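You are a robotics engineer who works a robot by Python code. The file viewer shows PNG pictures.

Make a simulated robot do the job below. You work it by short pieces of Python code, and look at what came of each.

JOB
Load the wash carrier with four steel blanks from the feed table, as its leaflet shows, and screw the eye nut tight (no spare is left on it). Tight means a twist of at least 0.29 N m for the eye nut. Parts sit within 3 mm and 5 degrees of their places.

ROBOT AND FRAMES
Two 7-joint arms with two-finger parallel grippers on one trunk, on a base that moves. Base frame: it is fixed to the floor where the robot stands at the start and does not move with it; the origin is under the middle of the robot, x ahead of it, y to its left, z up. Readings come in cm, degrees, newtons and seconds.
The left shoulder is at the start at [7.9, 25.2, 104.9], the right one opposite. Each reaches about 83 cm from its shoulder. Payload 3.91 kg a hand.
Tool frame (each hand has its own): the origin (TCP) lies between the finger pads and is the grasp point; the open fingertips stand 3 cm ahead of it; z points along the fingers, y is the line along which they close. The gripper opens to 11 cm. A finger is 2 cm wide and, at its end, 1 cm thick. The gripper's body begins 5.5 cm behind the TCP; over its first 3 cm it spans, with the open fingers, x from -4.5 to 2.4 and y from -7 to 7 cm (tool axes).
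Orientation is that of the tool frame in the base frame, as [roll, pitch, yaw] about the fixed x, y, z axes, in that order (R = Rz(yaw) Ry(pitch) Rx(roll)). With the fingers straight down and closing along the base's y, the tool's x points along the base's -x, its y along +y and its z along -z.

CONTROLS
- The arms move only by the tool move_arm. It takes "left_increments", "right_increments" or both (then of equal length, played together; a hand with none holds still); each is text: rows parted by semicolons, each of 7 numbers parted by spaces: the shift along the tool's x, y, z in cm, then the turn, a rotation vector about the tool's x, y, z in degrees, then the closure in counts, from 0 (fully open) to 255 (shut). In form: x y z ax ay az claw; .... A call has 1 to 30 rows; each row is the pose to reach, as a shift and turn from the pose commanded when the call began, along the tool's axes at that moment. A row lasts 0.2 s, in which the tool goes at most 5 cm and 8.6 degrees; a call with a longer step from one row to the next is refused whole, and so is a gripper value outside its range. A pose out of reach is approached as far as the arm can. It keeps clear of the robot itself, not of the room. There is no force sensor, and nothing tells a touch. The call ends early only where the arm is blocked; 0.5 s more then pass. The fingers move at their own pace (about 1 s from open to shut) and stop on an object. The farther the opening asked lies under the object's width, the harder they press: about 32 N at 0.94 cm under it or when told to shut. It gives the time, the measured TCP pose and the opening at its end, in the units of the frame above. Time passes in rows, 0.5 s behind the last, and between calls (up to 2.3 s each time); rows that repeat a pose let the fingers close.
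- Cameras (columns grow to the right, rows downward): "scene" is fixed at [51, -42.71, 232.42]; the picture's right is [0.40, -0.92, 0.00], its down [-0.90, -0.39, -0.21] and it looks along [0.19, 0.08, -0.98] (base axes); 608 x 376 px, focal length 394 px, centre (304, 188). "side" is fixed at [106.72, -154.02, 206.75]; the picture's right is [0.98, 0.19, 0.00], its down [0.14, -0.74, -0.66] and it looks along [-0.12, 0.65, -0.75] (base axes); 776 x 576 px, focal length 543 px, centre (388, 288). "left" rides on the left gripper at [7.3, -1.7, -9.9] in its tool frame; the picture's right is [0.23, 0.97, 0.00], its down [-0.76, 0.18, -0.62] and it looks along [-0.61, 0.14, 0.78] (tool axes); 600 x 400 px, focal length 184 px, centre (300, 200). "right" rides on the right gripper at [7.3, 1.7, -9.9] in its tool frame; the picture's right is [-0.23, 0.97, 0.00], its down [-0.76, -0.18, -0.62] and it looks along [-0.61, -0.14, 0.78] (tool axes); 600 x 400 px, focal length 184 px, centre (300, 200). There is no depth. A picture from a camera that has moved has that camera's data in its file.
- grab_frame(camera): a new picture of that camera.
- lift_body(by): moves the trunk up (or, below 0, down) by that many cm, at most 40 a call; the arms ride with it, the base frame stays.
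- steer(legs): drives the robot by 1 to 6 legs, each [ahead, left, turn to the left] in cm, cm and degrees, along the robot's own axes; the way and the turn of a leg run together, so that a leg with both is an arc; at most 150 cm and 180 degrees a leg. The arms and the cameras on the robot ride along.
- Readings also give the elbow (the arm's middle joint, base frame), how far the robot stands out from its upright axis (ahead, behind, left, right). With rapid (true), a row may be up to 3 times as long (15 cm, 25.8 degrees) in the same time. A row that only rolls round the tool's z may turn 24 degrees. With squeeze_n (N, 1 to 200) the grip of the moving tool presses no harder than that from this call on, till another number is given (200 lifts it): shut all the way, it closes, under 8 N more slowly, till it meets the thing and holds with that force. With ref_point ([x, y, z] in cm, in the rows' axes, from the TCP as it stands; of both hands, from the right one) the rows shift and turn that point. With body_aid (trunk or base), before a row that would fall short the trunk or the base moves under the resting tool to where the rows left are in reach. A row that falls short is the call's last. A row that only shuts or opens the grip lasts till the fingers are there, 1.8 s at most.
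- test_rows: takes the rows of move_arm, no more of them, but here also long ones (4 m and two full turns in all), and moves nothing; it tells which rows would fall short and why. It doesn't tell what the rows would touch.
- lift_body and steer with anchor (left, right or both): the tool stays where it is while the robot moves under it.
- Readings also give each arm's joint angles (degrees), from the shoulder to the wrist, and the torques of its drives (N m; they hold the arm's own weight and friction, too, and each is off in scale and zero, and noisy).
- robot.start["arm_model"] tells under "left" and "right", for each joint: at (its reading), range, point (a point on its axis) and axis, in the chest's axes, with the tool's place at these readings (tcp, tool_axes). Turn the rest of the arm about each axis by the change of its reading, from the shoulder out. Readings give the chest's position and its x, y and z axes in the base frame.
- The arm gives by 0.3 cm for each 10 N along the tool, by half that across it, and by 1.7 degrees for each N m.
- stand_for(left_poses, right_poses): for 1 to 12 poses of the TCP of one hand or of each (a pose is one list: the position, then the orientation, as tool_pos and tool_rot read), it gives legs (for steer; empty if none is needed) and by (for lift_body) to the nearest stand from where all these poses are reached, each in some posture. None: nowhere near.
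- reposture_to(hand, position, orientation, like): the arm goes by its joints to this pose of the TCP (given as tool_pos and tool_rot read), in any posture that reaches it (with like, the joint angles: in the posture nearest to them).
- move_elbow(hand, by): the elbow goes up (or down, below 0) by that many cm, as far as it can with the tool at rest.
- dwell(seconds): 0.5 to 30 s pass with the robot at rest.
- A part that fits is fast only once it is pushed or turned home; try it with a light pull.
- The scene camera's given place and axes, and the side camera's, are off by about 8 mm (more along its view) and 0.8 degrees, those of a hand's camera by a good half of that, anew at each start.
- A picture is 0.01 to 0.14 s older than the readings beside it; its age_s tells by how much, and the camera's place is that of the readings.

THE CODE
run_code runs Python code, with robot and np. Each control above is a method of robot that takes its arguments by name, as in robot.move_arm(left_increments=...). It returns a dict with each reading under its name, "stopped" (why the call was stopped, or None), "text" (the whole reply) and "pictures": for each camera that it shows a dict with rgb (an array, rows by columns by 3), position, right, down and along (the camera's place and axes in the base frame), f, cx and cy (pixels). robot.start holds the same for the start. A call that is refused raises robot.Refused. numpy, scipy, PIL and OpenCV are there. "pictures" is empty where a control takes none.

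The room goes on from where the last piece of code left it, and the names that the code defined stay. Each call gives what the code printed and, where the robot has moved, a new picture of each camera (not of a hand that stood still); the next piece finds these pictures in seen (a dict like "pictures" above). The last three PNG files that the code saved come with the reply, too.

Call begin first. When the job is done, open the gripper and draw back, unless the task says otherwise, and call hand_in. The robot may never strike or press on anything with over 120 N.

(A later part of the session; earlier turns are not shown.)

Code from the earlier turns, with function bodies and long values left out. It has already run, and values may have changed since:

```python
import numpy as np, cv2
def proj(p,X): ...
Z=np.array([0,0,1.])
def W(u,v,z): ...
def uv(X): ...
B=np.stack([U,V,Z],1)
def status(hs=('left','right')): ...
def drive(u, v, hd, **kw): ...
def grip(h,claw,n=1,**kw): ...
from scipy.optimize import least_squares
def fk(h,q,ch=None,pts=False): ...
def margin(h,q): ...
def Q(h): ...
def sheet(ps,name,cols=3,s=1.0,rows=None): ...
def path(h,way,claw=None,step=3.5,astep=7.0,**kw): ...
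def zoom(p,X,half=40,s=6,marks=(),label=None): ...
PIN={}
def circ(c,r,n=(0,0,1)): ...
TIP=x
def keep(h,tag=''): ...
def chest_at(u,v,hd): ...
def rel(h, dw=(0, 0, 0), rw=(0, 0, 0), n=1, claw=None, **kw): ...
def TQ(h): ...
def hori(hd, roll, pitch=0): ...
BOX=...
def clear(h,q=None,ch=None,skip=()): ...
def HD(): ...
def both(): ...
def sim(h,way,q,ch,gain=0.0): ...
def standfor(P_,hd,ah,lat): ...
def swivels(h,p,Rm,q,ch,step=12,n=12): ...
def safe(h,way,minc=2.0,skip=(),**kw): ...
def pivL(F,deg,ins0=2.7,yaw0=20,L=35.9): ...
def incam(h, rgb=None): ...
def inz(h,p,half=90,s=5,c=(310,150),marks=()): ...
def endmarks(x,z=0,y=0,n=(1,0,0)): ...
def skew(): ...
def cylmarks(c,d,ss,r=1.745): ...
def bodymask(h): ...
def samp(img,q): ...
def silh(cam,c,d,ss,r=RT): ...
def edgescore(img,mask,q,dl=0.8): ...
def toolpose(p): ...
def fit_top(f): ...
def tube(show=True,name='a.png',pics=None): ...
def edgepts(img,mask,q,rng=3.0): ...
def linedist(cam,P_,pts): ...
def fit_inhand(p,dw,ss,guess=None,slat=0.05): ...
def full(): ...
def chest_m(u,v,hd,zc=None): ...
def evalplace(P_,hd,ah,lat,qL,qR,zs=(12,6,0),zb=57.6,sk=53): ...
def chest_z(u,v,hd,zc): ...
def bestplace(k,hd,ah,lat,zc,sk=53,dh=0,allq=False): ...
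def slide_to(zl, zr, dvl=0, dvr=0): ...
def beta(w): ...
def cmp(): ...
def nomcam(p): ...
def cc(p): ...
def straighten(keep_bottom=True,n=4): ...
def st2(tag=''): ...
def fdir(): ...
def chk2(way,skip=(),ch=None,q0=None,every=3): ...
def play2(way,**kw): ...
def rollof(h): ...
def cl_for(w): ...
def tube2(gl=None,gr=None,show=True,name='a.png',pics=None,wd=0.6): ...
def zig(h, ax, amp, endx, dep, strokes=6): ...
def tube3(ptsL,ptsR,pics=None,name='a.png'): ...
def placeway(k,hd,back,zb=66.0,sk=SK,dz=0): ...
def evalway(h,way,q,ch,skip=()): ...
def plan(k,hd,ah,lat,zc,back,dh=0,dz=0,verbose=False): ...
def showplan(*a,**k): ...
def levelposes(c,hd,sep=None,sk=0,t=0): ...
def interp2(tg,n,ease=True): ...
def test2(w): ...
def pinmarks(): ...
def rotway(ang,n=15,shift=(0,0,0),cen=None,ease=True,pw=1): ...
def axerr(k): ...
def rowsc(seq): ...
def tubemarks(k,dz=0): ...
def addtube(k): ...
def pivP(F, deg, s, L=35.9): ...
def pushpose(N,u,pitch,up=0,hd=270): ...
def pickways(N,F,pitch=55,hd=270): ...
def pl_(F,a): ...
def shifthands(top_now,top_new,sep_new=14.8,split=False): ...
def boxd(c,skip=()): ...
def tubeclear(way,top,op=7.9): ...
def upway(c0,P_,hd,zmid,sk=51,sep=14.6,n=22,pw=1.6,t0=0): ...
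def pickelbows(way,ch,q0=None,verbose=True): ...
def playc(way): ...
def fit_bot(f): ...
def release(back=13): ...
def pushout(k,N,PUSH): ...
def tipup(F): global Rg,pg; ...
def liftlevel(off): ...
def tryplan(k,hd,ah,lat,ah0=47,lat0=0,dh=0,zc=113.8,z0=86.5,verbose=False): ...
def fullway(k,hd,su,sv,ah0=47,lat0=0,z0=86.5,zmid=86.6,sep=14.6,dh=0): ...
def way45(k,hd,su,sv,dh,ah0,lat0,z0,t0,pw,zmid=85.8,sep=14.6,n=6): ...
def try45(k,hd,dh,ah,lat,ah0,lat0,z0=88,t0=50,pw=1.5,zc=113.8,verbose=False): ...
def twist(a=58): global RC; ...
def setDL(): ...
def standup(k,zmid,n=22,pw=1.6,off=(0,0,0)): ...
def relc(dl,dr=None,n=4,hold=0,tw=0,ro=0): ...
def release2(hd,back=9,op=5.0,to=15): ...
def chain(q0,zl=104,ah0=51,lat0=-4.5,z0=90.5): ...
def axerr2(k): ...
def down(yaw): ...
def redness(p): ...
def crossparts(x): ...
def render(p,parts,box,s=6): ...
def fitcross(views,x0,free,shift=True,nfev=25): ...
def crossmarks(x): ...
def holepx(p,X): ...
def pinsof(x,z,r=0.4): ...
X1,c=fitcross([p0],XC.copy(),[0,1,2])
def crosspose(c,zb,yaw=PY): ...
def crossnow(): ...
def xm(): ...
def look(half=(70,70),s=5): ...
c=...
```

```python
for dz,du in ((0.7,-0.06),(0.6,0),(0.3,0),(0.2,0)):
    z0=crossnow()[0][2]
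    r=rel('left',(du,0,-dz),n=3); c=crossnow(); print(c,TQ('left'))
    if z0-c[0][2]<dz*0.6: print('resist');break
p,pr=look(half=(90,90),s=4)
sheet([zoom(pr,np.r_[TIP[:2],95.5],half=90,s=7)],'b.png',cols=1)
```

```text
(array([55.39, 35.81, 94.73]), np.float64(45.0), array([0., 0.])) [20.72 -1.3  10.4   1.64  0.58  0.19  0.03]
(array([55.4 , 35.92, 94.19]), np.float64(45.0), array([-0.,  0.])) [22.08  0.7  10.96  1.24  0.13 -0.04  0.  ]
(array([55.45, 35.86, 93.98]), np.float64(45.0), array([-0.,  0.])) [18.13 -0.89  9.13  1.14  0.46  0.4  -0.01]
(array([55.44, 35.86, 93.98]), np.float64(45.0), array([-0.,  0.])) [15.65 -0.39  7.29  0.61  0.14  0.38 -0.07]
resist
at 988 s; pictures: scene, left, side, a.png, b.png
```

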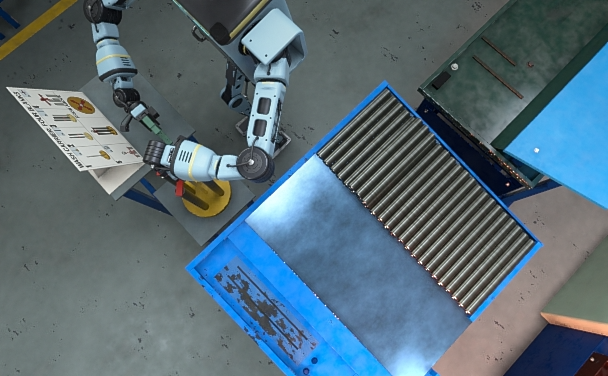

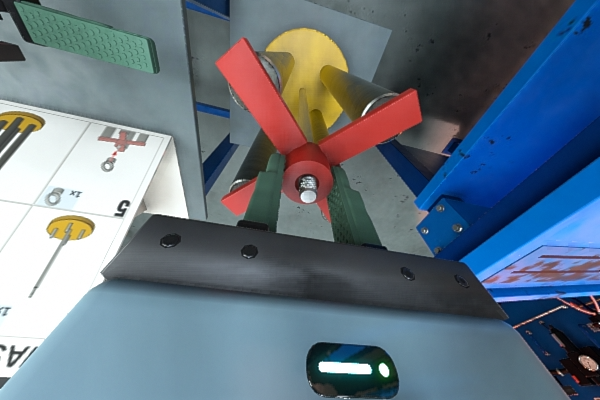

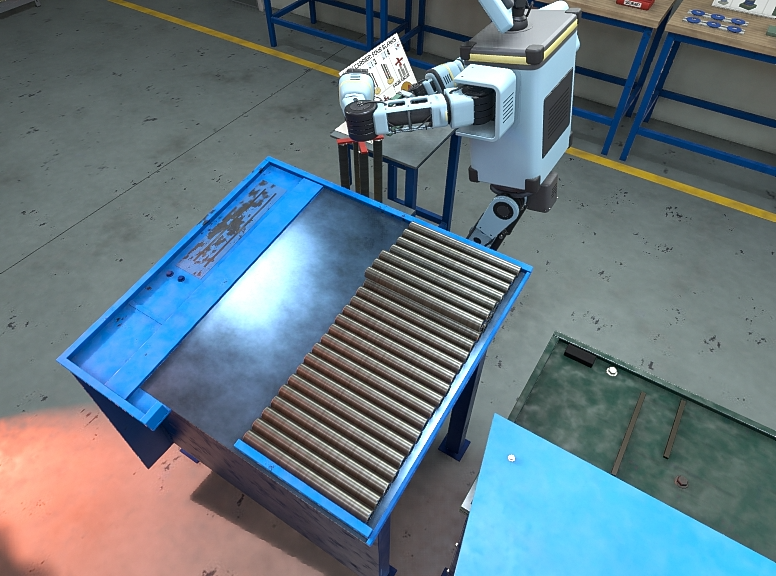

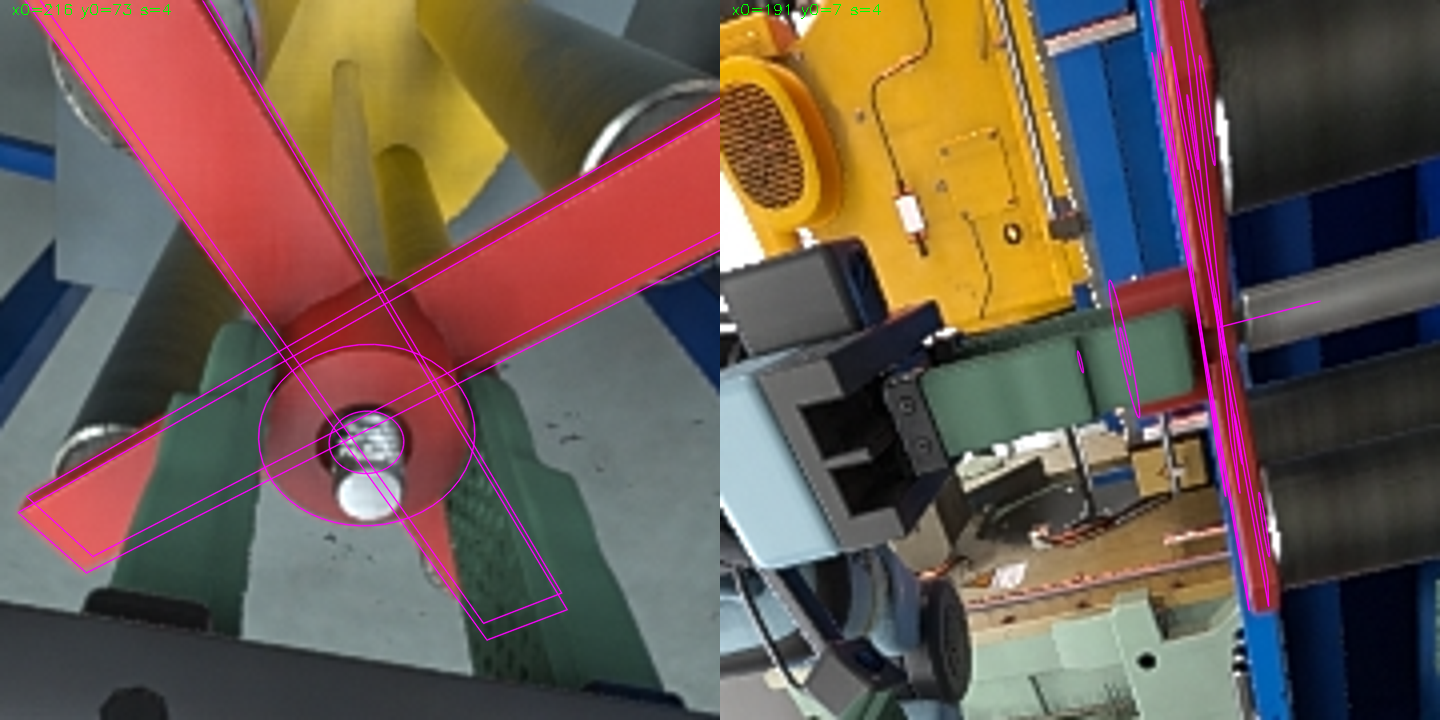

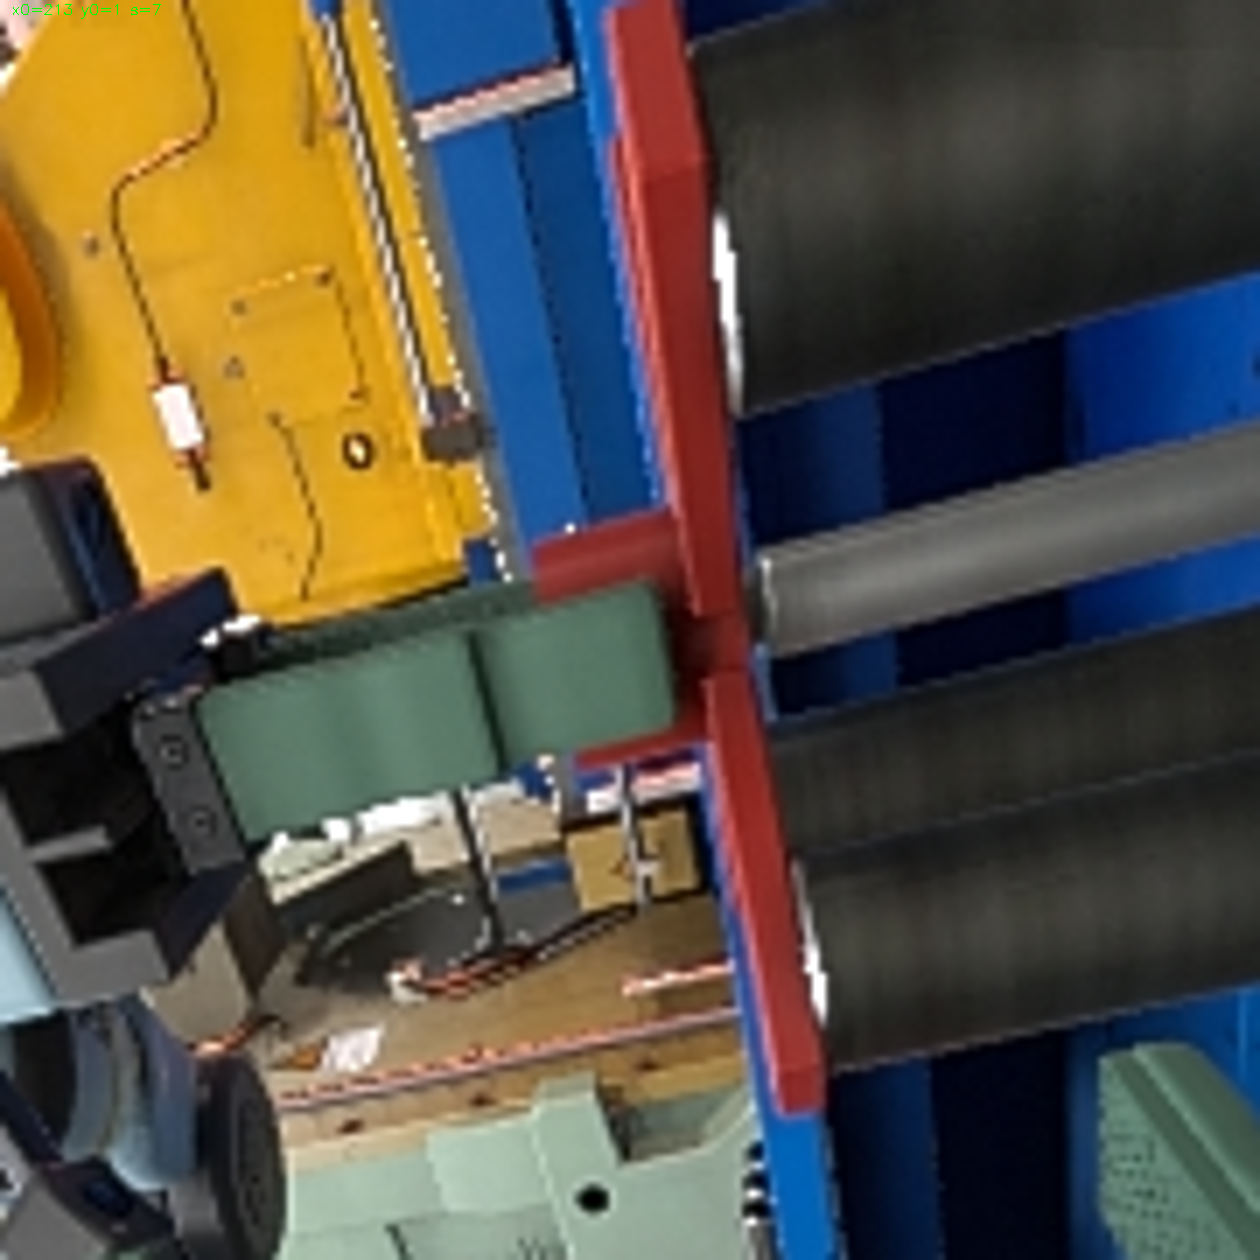

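```python
r=rel('left',(0,0,0.15),n=1)
r=grip('left',cl_for(6.5),3); st2('open')
r=rel('left',(0,0,5),n=4); st2('up')
p=keep('left');pr=keep('right')
x=X1.copy();x[:3]=[55.42,35.86,45.1];x[3:6]+=93.9-X1[4]
XS,c=fitcross([p],x,[0,1,2]);print(XS[:3],c)
sheet([zoom(p,TIP,half=110,s=3.5 if False else 3,marks=crossmarks(XS)),zoom(pr,np.r_[TIP[:2],95.5],half=110,s=3)],'a.png',cols=2)
sheet([zoom(pr,np.r_[TIP[:2],96.5],half=40,s=12,marks=[circ(TIP,0.3,Z)]),zoom(p,TIP,half=40,s=12,marks=[circ(TIP,0.45,Z)])],'b.png',cols=2)
```

```text
open 989.9 L [55.27 35.91 97.78] R [59.53 51.31 96.86] d [ -4.26 -15.4    0.92] skew [0.1, 89.8] open 6.45 11.0 tq7 -0.06 -0.07
up 991.2 L [ 55.29  35.98 102.73] R [59.54 51.31 96.84] d [ -4.25 -15.33   5.89] skew [0.1, 89.8] open 6.45 11.0 tq7 -0.07 -0.05
[55.41687964 35.87338745 45.21403023] 1156.5891913998128
at 991 s; pictures: scene, left, side, a.png, b.png
```

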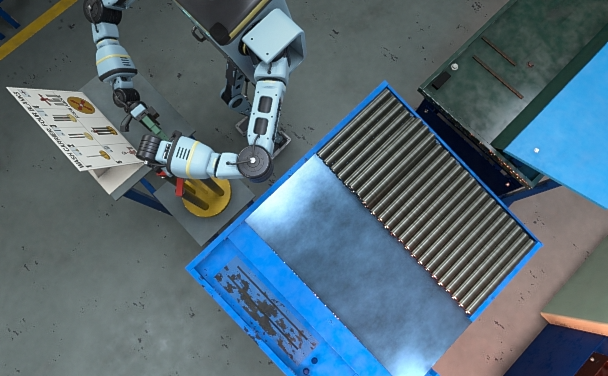

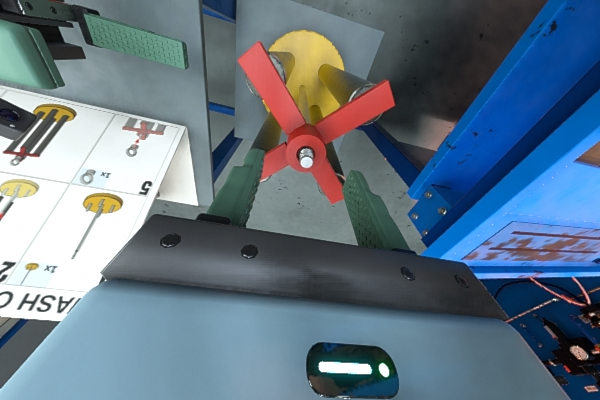

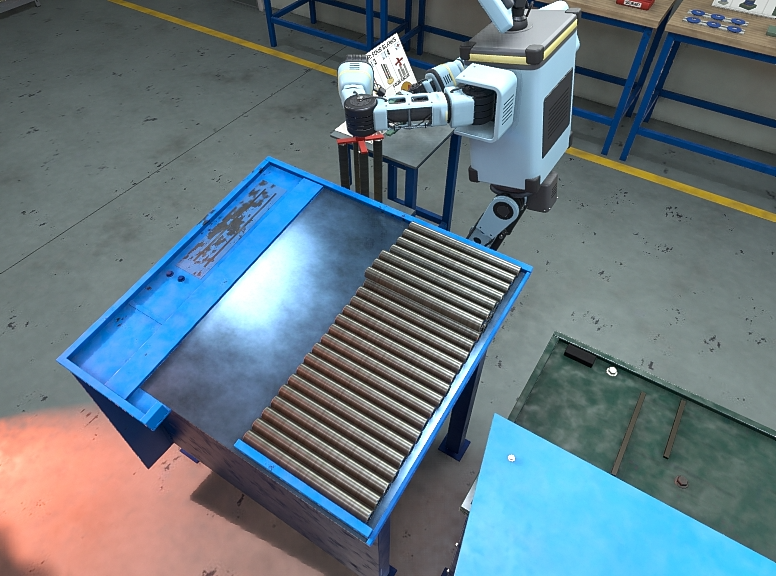

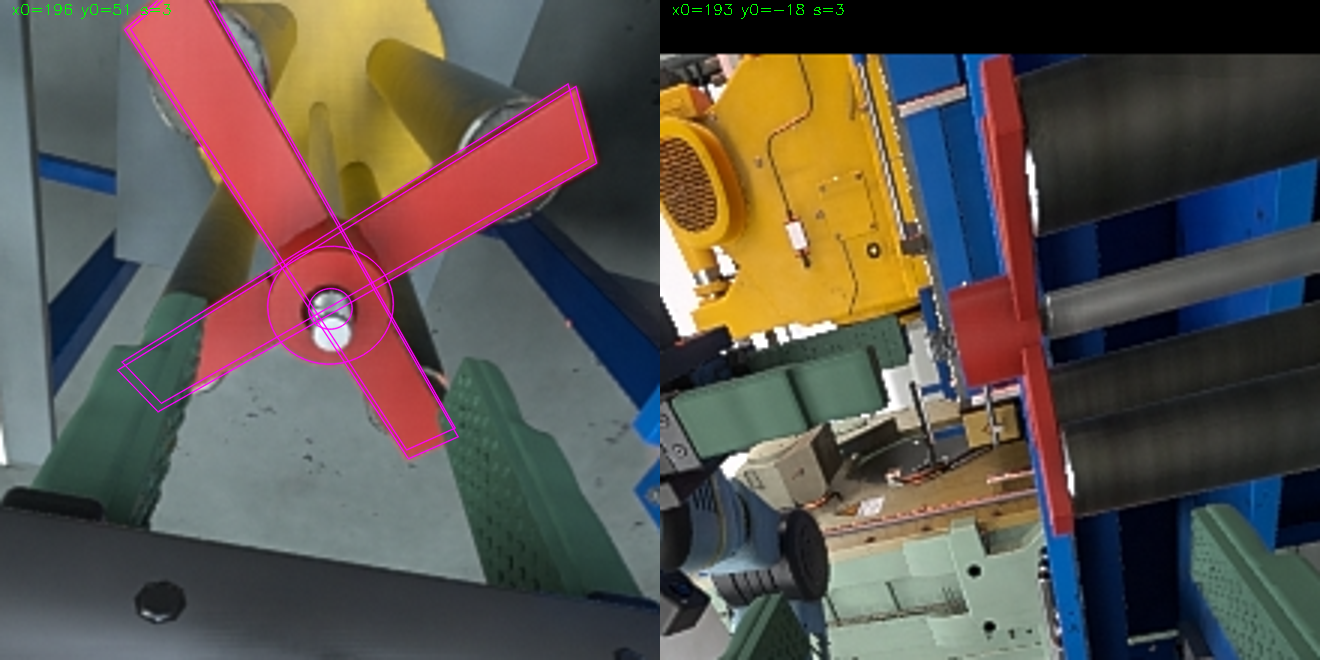

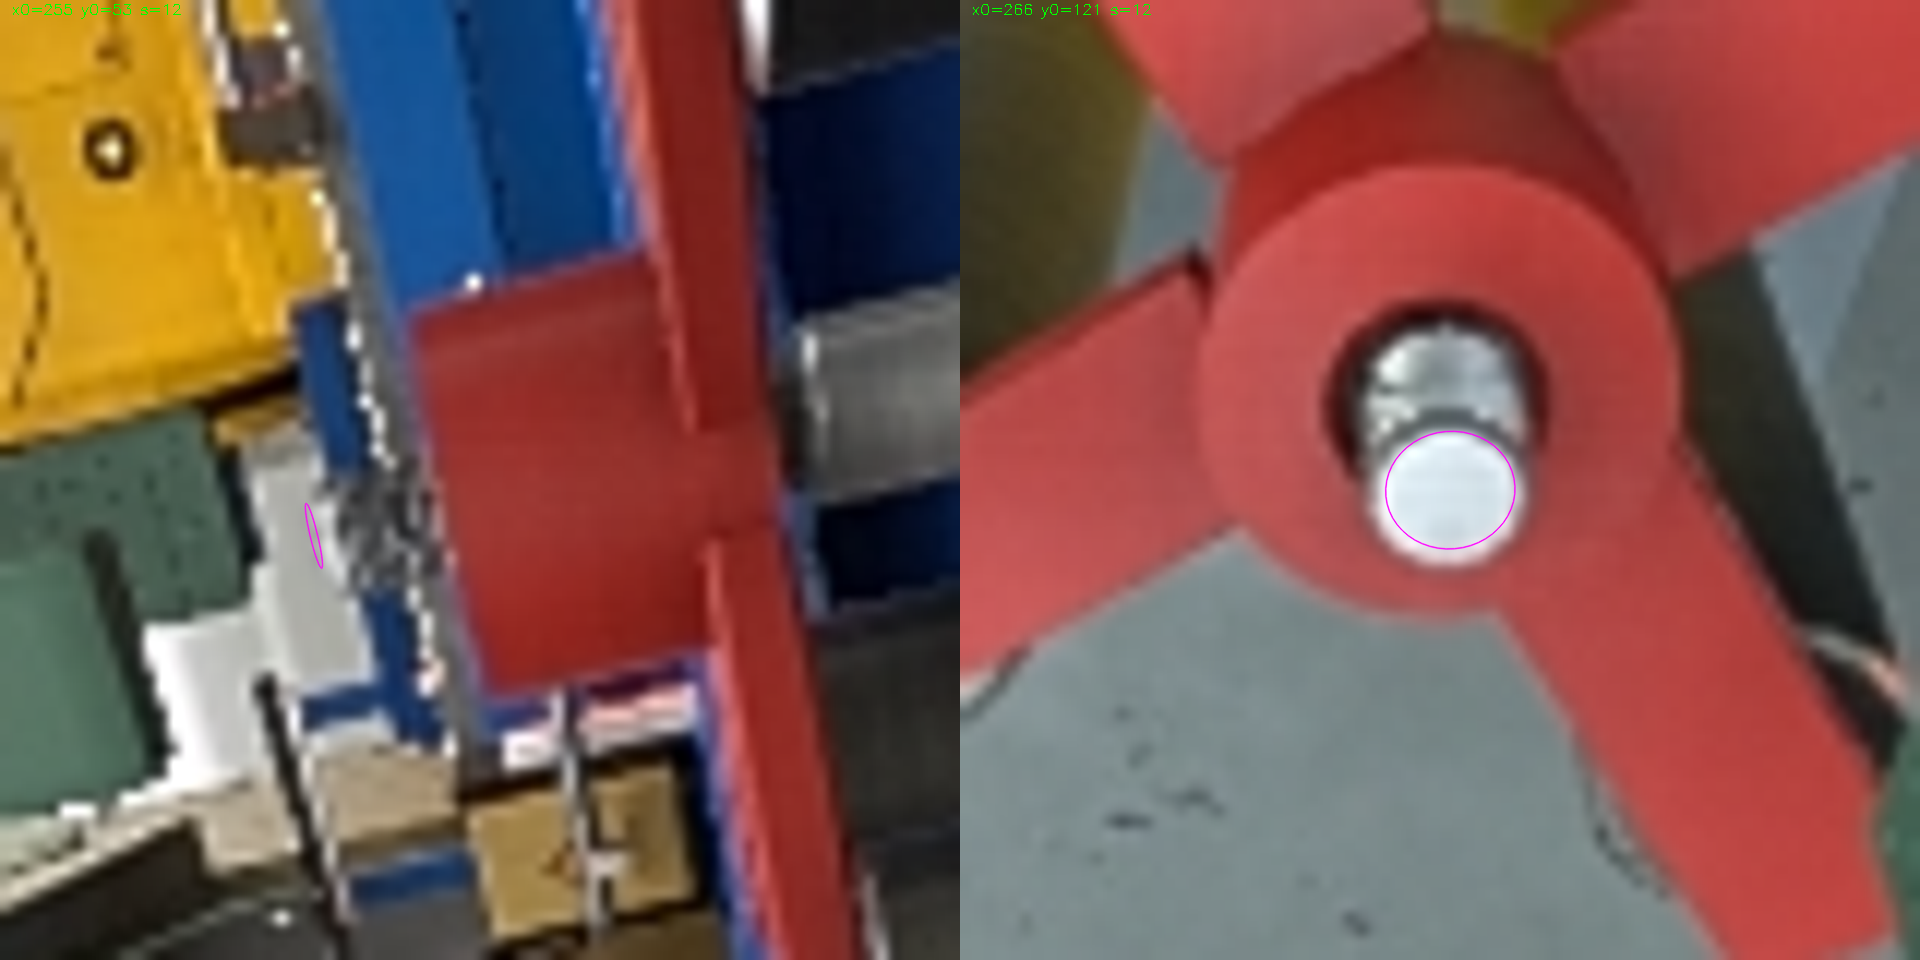

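```python
BOX['cross']=([48.3,28.8,93],[62.5,43,96.9])
r=safe('left',[(W(55.3,36,108),down(0)),(W(61,37,110),down(0))],skip=('cross','rod'))
r=safe('right',[(W(62.7,64,104),hori(262,-90)),(W(57,76,117),hori(220,-90)),(W(50,80,122),hori(190,-90))],minc=2.5)
st2()
for st in [(105,98,180),(106,104,180),(108,106,180)]:
    ch=chest_at(*st)
    print(st,uv(fk('left',Q('left'),ch)[0]).round(1), clear('left',Q('left'),ch), clear('right',Q('right'),ch))
    for q,e in sim('left',[(W(63,87,100),down(0)),(W(63,87,86),down(0))],Q('left'),ch): print('  ',q.round(0),round(e,2),round(margin('left',q)),clear('left',q,ch,skip=('nut','upper')))
r=drive(106,102,HD()); print(r['stopped']); status()
p=keep('left');sheet([zoom(p,W(63,87,82),half=50,s=8)],'a.png',cols=1)
```

```text
996.3 L [ 61.07  36.81 110.07] R [ 50.18  79.84 122.04] d [ 10.89 -43.03 -11.97] skew [0.1, 89.8] open 6.45 11.0 tq7 -0.02 -0.03
(105, 98, 180) [ 63.6  77.8 110. ] [(19.5, 'body', 'strut'), (23.1, 'neck', 'strut')] [(33.5, 'body', 'leaf0'), (33.5, 'body', 'leaf1')]
   [ 95.  32. -91. 108.  83. -87.  76.] 0.0 28 [(13.5, 'body', 'strut'), (17.1, 'neck', 'strut')]
   [ 82.  29. -99.  98.  70. -75.  73.] 0.0 40 [(12.5, 'body', 'strut'), (13.1, 'wrist', 'strut')]
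(106, 104, 180) [ 64.6  83.8 110. ] [(20.2, 'body', 'strut'), (24.0, 'neck', 'strut')] [(38.1, 'body', 'leaf0'), (38.1, 'body', 'leaf1')]
   [ 94.  41. -91. 109.  83. -87.  69.] 0.0 28 [(13.5, 'body', 'strut'), (17.1, 'neck', 'strut')]
   [ 82.  37. -98.  99.  71. -74.  66.] 0.0 41 [(12.5, 'body', 'strut'), (13.1, 'wrist', 'strut')]
(108, 106, 180) [ 66.6  85.8 110. ] [(21.7, 'body', 'strut'), (25.7, 'neck', 'strut')] [(40.6, 'body', 'leaf1'), (40.7, 'body', 'leaf0')]
   [ 94.  42. -90. 105.  84. -87.  63.] 0.0 28 [(13.5, 'body', 'strut'), (17.1, 'neck', 'strut')]
   [ 82.  38. -97.  96.  72. -73.  61.] 0.0 42 [(12.5, 'body', 'strut'), (13.1, 'wrist', 'strut')]
None
t 1001.1 robot uv [105.99 102.48] head_uv 180.2 trunk [-49.7, 1.8] out [55.2, 28.0, 54.1, 56.8] chest [105.96 102.69 124.86]
left p [ 64.64  82.31 109.98] x [ 1. -0.  0.] y [ 0.    -1.    -0.002] z [-0.     0.002 -1.   ] open 6.45 
   q [103.6, 47.0, -84.4, 114.2, 94.3, -95.9, 67.5] tq [17.05, -0.28, 8.38, -0.57, 0.18, 0.0, -0.01] elbow [ 78.98  55.39 125.65]
right p [ 53.76 125.42 122.02] x [-0.172  0.985  0.002] y [-0.002  0.001 -1.   ] z [-0.985 -0.172  0.002] open 11.0 
   q [51.0, 48.8, -35.0, 131.9, 3.0, -58.4, -34.4] tq [16.87, 3.37, 6.9, 2.65, -0.55, 0.84, -0.09] elbow [ 87.15 151.81 108.11]
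at 1001 s; pictures: scene, right, left, side, a.png
```

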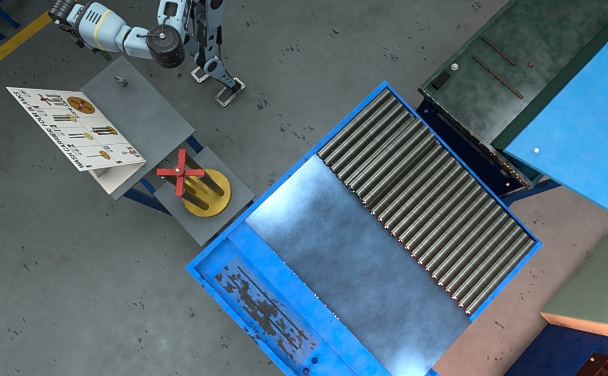

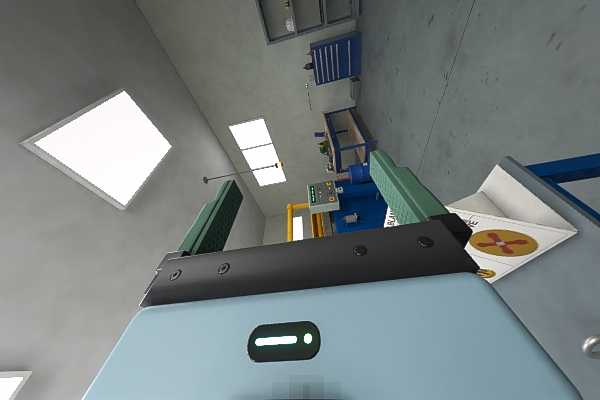

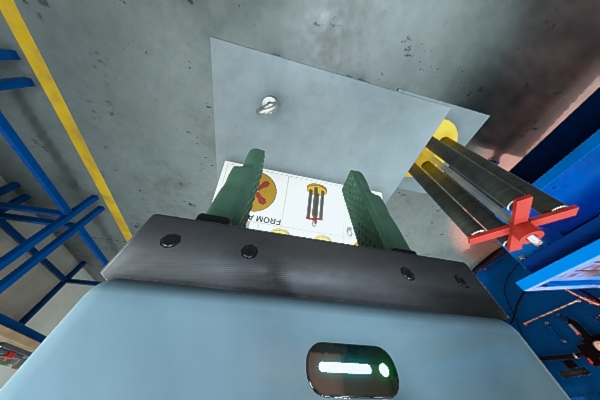

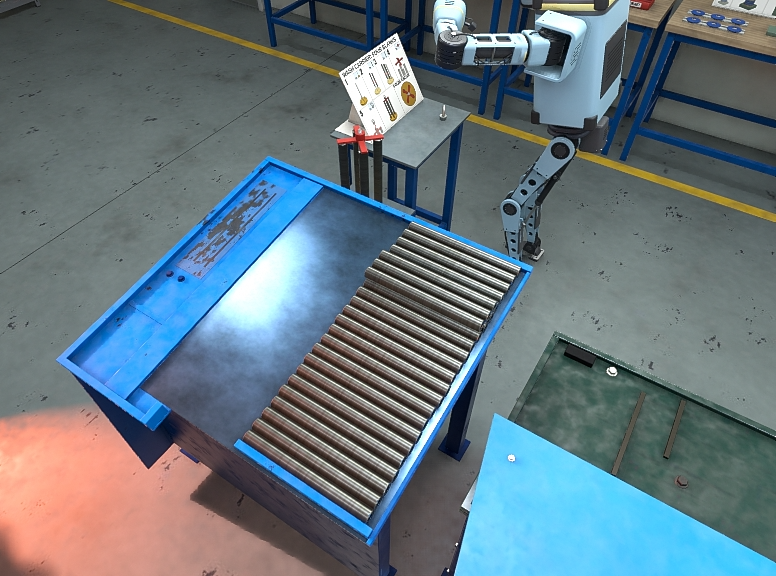

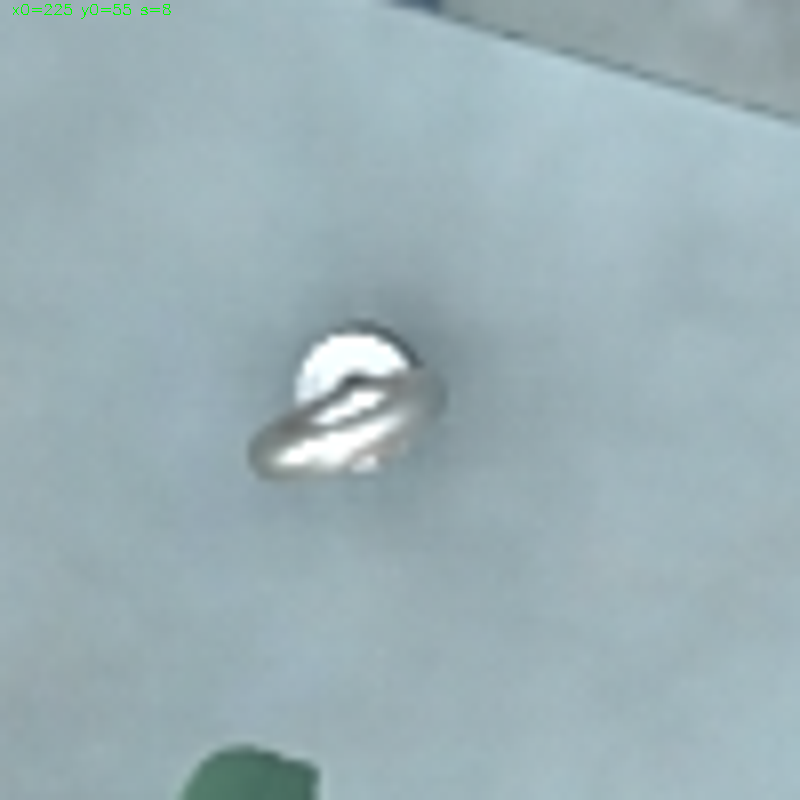

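```python
NV=[]
for (du,dv,z,yaw) in [(0,0,94,0),(3,2,93,35),(0,4,93,80),(-2,3,93,125),(2,-3,93,-50)]:
    c=W(63+du,87+dv,z)
    r=safe('left',[(c,down(yaw))],minc=1.5,claw=cl_for(9),astep=8)
    NV.append(keep('left'))
st2()
sheet([zoom(p,W(63,87,81.5),half=50,s=6) for p in NV],'a.png',cols=3)
```

```text
Traceback (most recent call last):
  File "code176", line 4, in <module>
    r=safe('left',[(c,down(yaw))],minc=1.5,claw=cl_for(9),astep=8)
  File "code52", line 5, in safe
    if c[0]<minc or e>0.6: raise RuntimeError('unsafe %s margin %.0f err %.1f'%(c,mg,e))
                           ^^^^^^^^^^^^^^^^^^^^^^^^^^^^^^^^^^^^^^^^^^^^^^^^^^^^^^^^^^^^^
RuntimeError: unsafe (10.4, 'body', 'strut') margin 0 err 8.9
at 1005 s; pictures: scene, left, side
```

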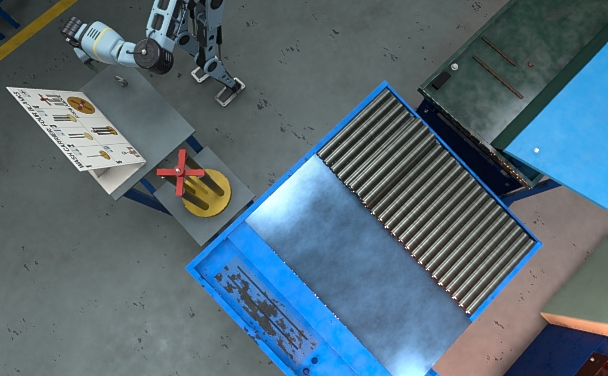

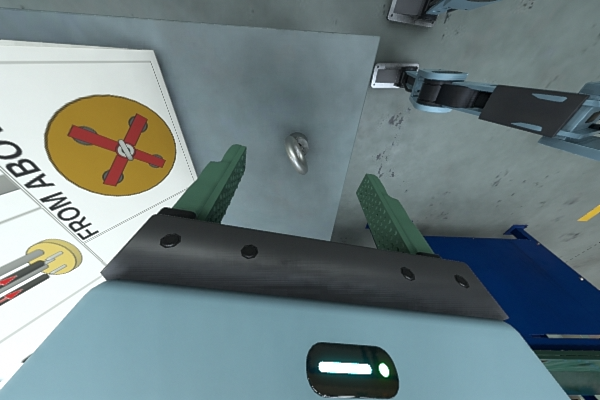

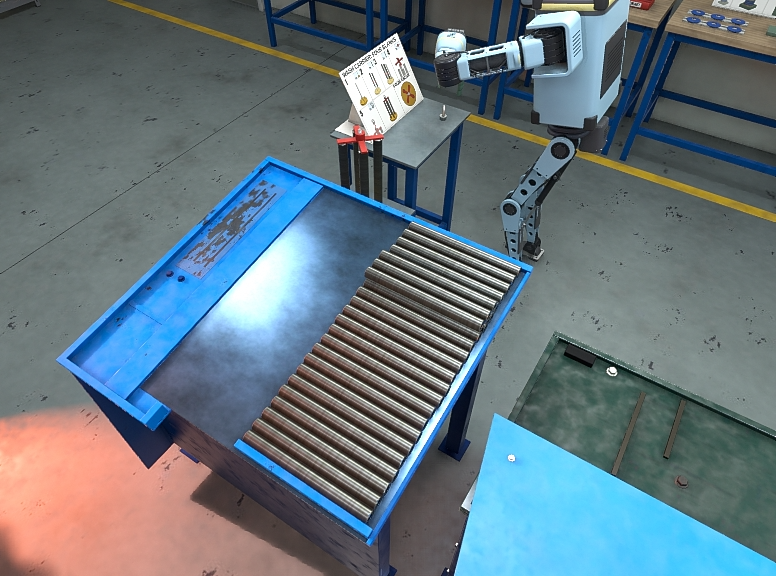

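```python
for way in [[(W(66,89,93),down(20)),(W(70,89,91),down(0))],[(W(66,84,92),down(-30))],[(W(63,87,92),down(-65))],[(W(62,80,91),down(-110))]]:
    r=safe('left',way,minc=1.2,astep=8)
    NV.append(keep('left'))
status()
sheet([zoom(p,W(63,87,81.5),half=45,s=5) for p in NV],'a.png',cols=4)
```

```text
t 1012.6 robot uv [105.99 102.49] head_uv 180.2 trunk [-49.7, 1.8] out [55.2, 28.0, 54.0, 56.8] chest [105.94 102.74 124.7 ]
left p [61.95 79.94 90.83] x [-0.345 -0.938  0.   ] y [-0.938  0.345 -0.002] z [ 0.002 -0.001 -1.   ] open 9.06 
   q [93.0, 45.0, -103.8, 103.1, 79.3, -72.3, -49.6] tq [17.75, 1.41, 7.65, 1.63, 0.05, -0.03, 0.04] elbow [ 78.81  56.16 119.78]
right p [ 53.77 125.42 122.01] x [-0.172  0.985  0.002] y [-0.002  0.001 -1.   ] z [-0.985 -0.172  0.002] open 11.0 
   q [51.1, 48.8, -35.0, 131.9, 3.0, -58.4, -34.4] tq [17.28, 3.3, 7.19, 2.74, -0.56, 0.71, -0.09] elbow [ 87.42 151.86 107.98]
at 1013 s; pictures: scene, left, side, a.png
```

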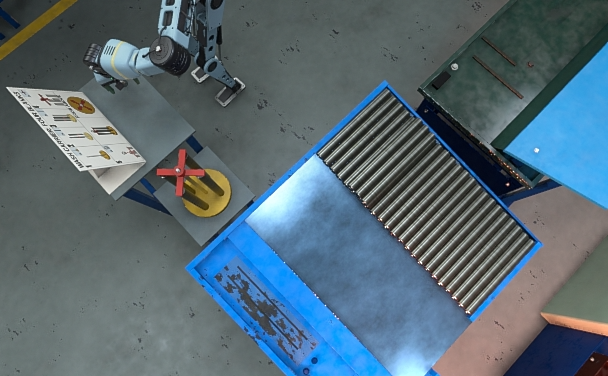

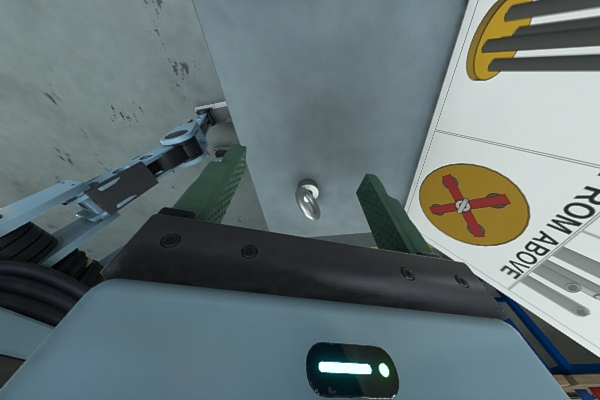

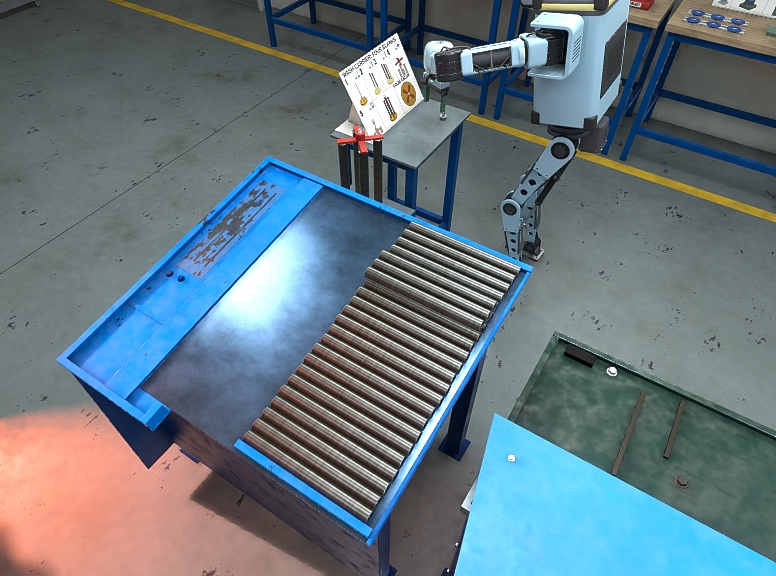

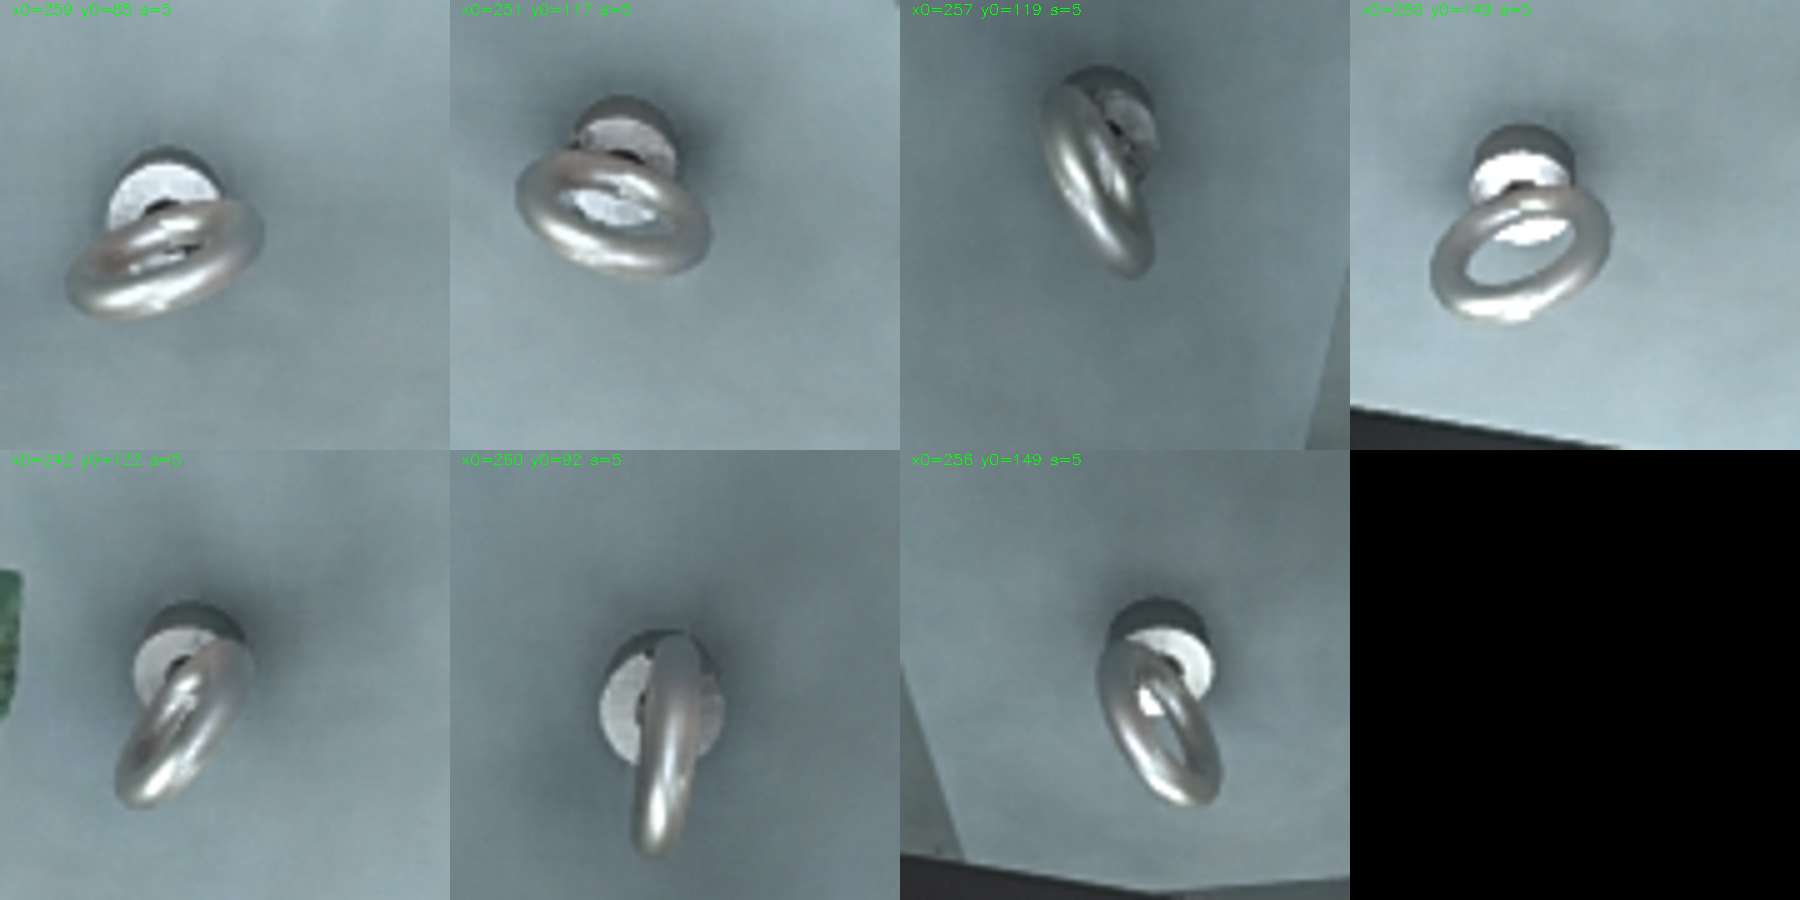

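```python
def nutpts(x):
    u,v,yaw,zc,Rm_,r_,Rb,z0,z1=x[:9]
    return None
def nutsd(p,x,px,frame=None):
    # signed distance (cm) of the pixel rays from torus and collar; frame=(origin,Rot) else table
    u,v,yaw,zc,Rm_,r_,Rb,z0,z1=x[:9]
    a=np.radians(yaw);e=B@np.array([np.cos(a),np.sin(a),0]);c=W(u,v,0)
    return nutsd2(p,c,e,Z,x[3:9],px)
def rays(p,px):
    d=np.outer((px[:,0]-p['cx'])/p['f'],p['right'])+np.outer((px[:,1]-p['cy'])/p['f'],p['down'])+np.array(p['along'])
    return np.array(p['position']),d/np.linalg.norm(d,axis=1)[:,None]
def nutsd2(p,c,e,up,s,px):
    zc,Rm_,r_,Rb,z0,z1=s
    o,d=rays(p,px);t=np.linspace(0,2*np.pi,120,endpoint=False)
    P=c+zc*up+Rm_*(np.outer(np.cos(t),e)+np.outer(np.sin(t),up))-o
    dt=np.sqrt(np.maximum(0,(P**2).sum(1)[None]-(d@P.T)**2)).min(1)-r_
    zs=np.linspace(z0,z1,25);du=d@up
    tt=(zs[None]-(o-c)@up)/du[:,None];X=o-c+d[:,None]*tt[...,None];X=X-(X@up)[...,None]*up
    dc=(np.linalg.norm(X,axis=2).min(1)-Rb)*np.abs(du)**0.5
    return dt,dc
ims=[]
for p in NV:
    rgb=p['rgb'].astype(float);ch=(rgb[...,2]+rgb[...,1]-2*rgb[...,0])/(rgb.sum(2)+1)
    q=dict(p);q['rgb']=np.repeat(np.clip(ch/0.16*255,0,255)[...,None],3,2).astype(np.uint8);ims.append(zoom(q,W(63,87,81.5),half=45,s=5))
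sheet(ims,'a.png',cols=4)
```

```text
at 1013 s; pictures: a.png
```

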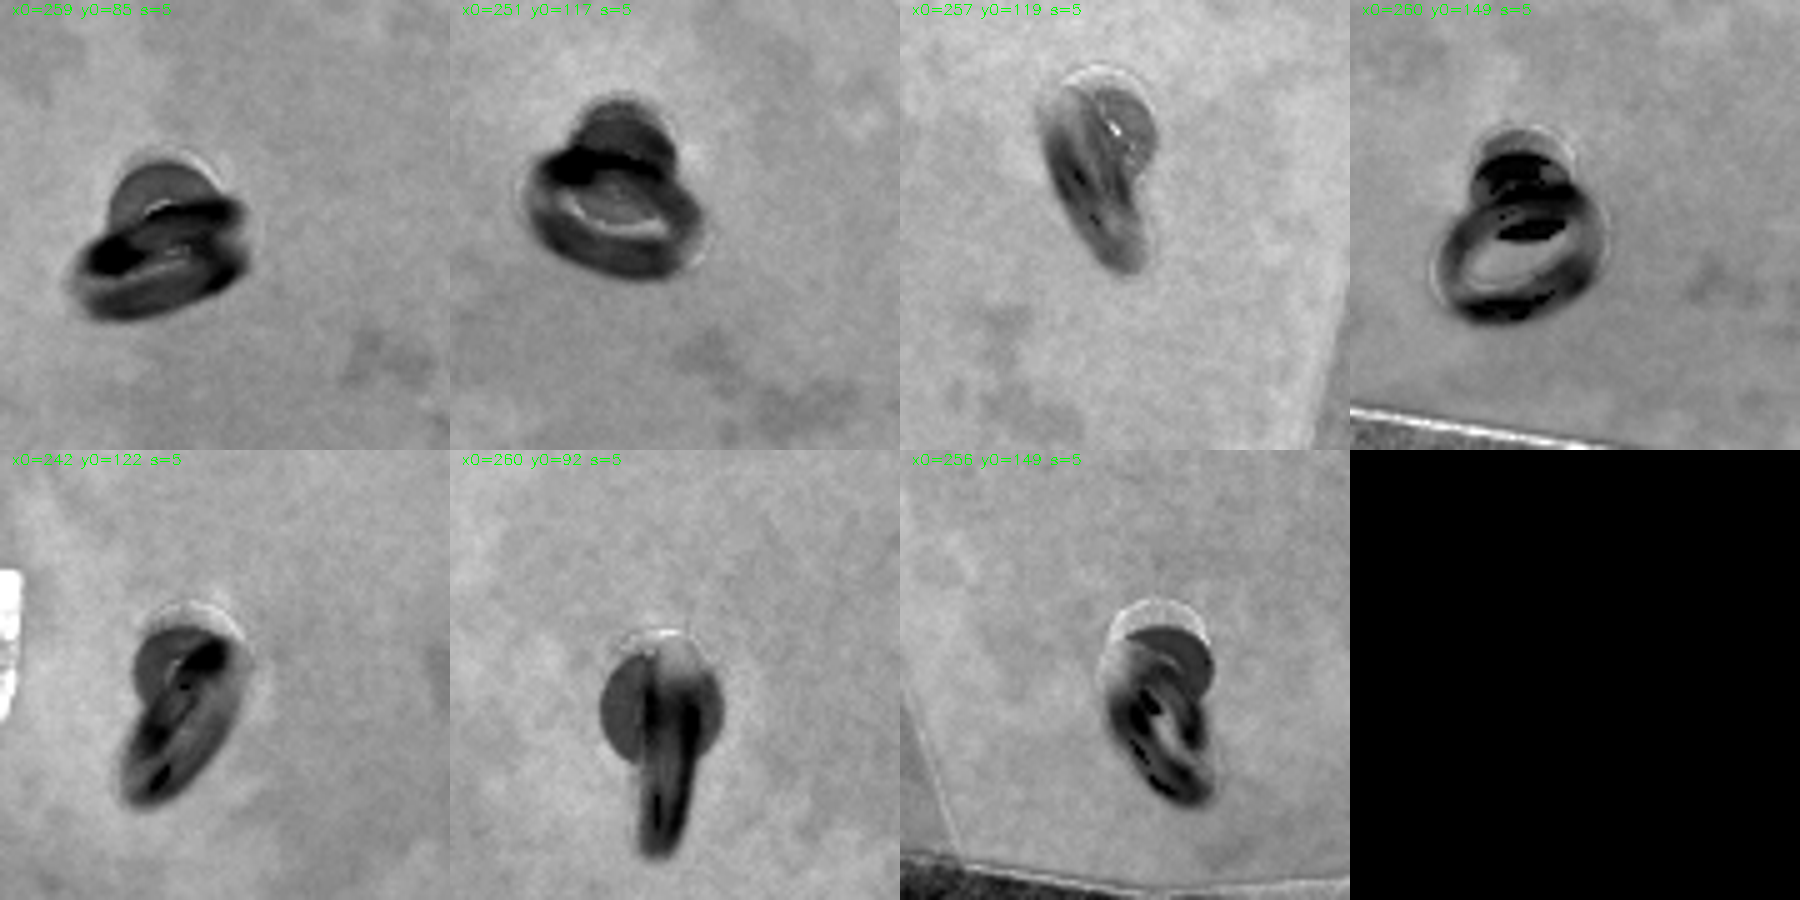

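```python
obs=[((259,85),[(66,288),(120,321),(264,237),(235,200)],[(165,146),(108,215)]),
((251,117),[(66,192),(262,235),(195,281),(110,255)],[(172,96),(227,150)]),
((257,119),[(142,125),(230,279),(254,245),(170,208)],[(202,66),(258,130)]),
((260,149),[(81,268),(262,228),(145,323),(230,290),(118,275),(225,232)],[(173,124),(120,185),(225,170)]),
((242,122),[(115,330),(140,359),(254,222),(215,312)],[(190,151),(134,218)]),
((260,92),[(208,410),(184,370),(242,350),(228,185)],[(150,262),(274,262)]),
((256,149),[(199,230),(295,357),(321,320),(230,315)],[(260,148),(315,218)])]
def f(x):
    out=[]
    for p,(o,t,c) in zip(NV,obs):
        out+=[nutsd(p,x,np.array(t)/5+o)[0],nutsd(p,x,np.array(c)/5+o)[1]]
    return np.concatenate(out+[[(x[7]-77.8)*0.3]])
s=least_squares(f,[63,87,118,82.3,1.9,0.5,1.5,77.8,79.6],diff_step=None,loss='soft_l1',f_scale=0.05);XN=s.x;print(XN.round(2),np.abs(s.fun).mean(),np.abs(s.fun).max())
def nutover(p,sdf,X,half=45,s=5):
    im=zoom(p,X,half=half,s=s);c=proj(p,X) if len(X)==3 else X;x0,y0=int(c[0]-half),int(c[1]-half)
    n=2*half;g=np.stack(np.meshgrid(np.arange(n)+0.5,np.arange(n)+0.5),-1).reshape(-1,2)+[x0,y0]
    for d,col in zip(sdf(p,g),[(255,0,255),(0,255,255)]):
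        d=cv2.resize(d.reshape(n,n).astype(np.float32),(n*s,n*s),interpolation=cv2.INTER_CUBIC)
        cs,_=cv2.findContours((d<0).astype(np.uint8),cv2.RETR_LIST,cv2.CHAIN_APPROX_NONE)
        for c_ in cs:
            for k in c_[::3,0]: im[k[1],k[0]]=col
    return im
sheet([nutover(p,lambda p,g:nutsd(p,XN,g),W(63,87,81.5),half=36,s=6) for p in NV],'a.png',cols=4)
```

```text
[ 62.22  88.36 120.6   81.9    1.96   0.48   1.49  78.    79.82] 0.03634012312877633 0.1464803904497835
at 1013 s; pictures: a.png
```

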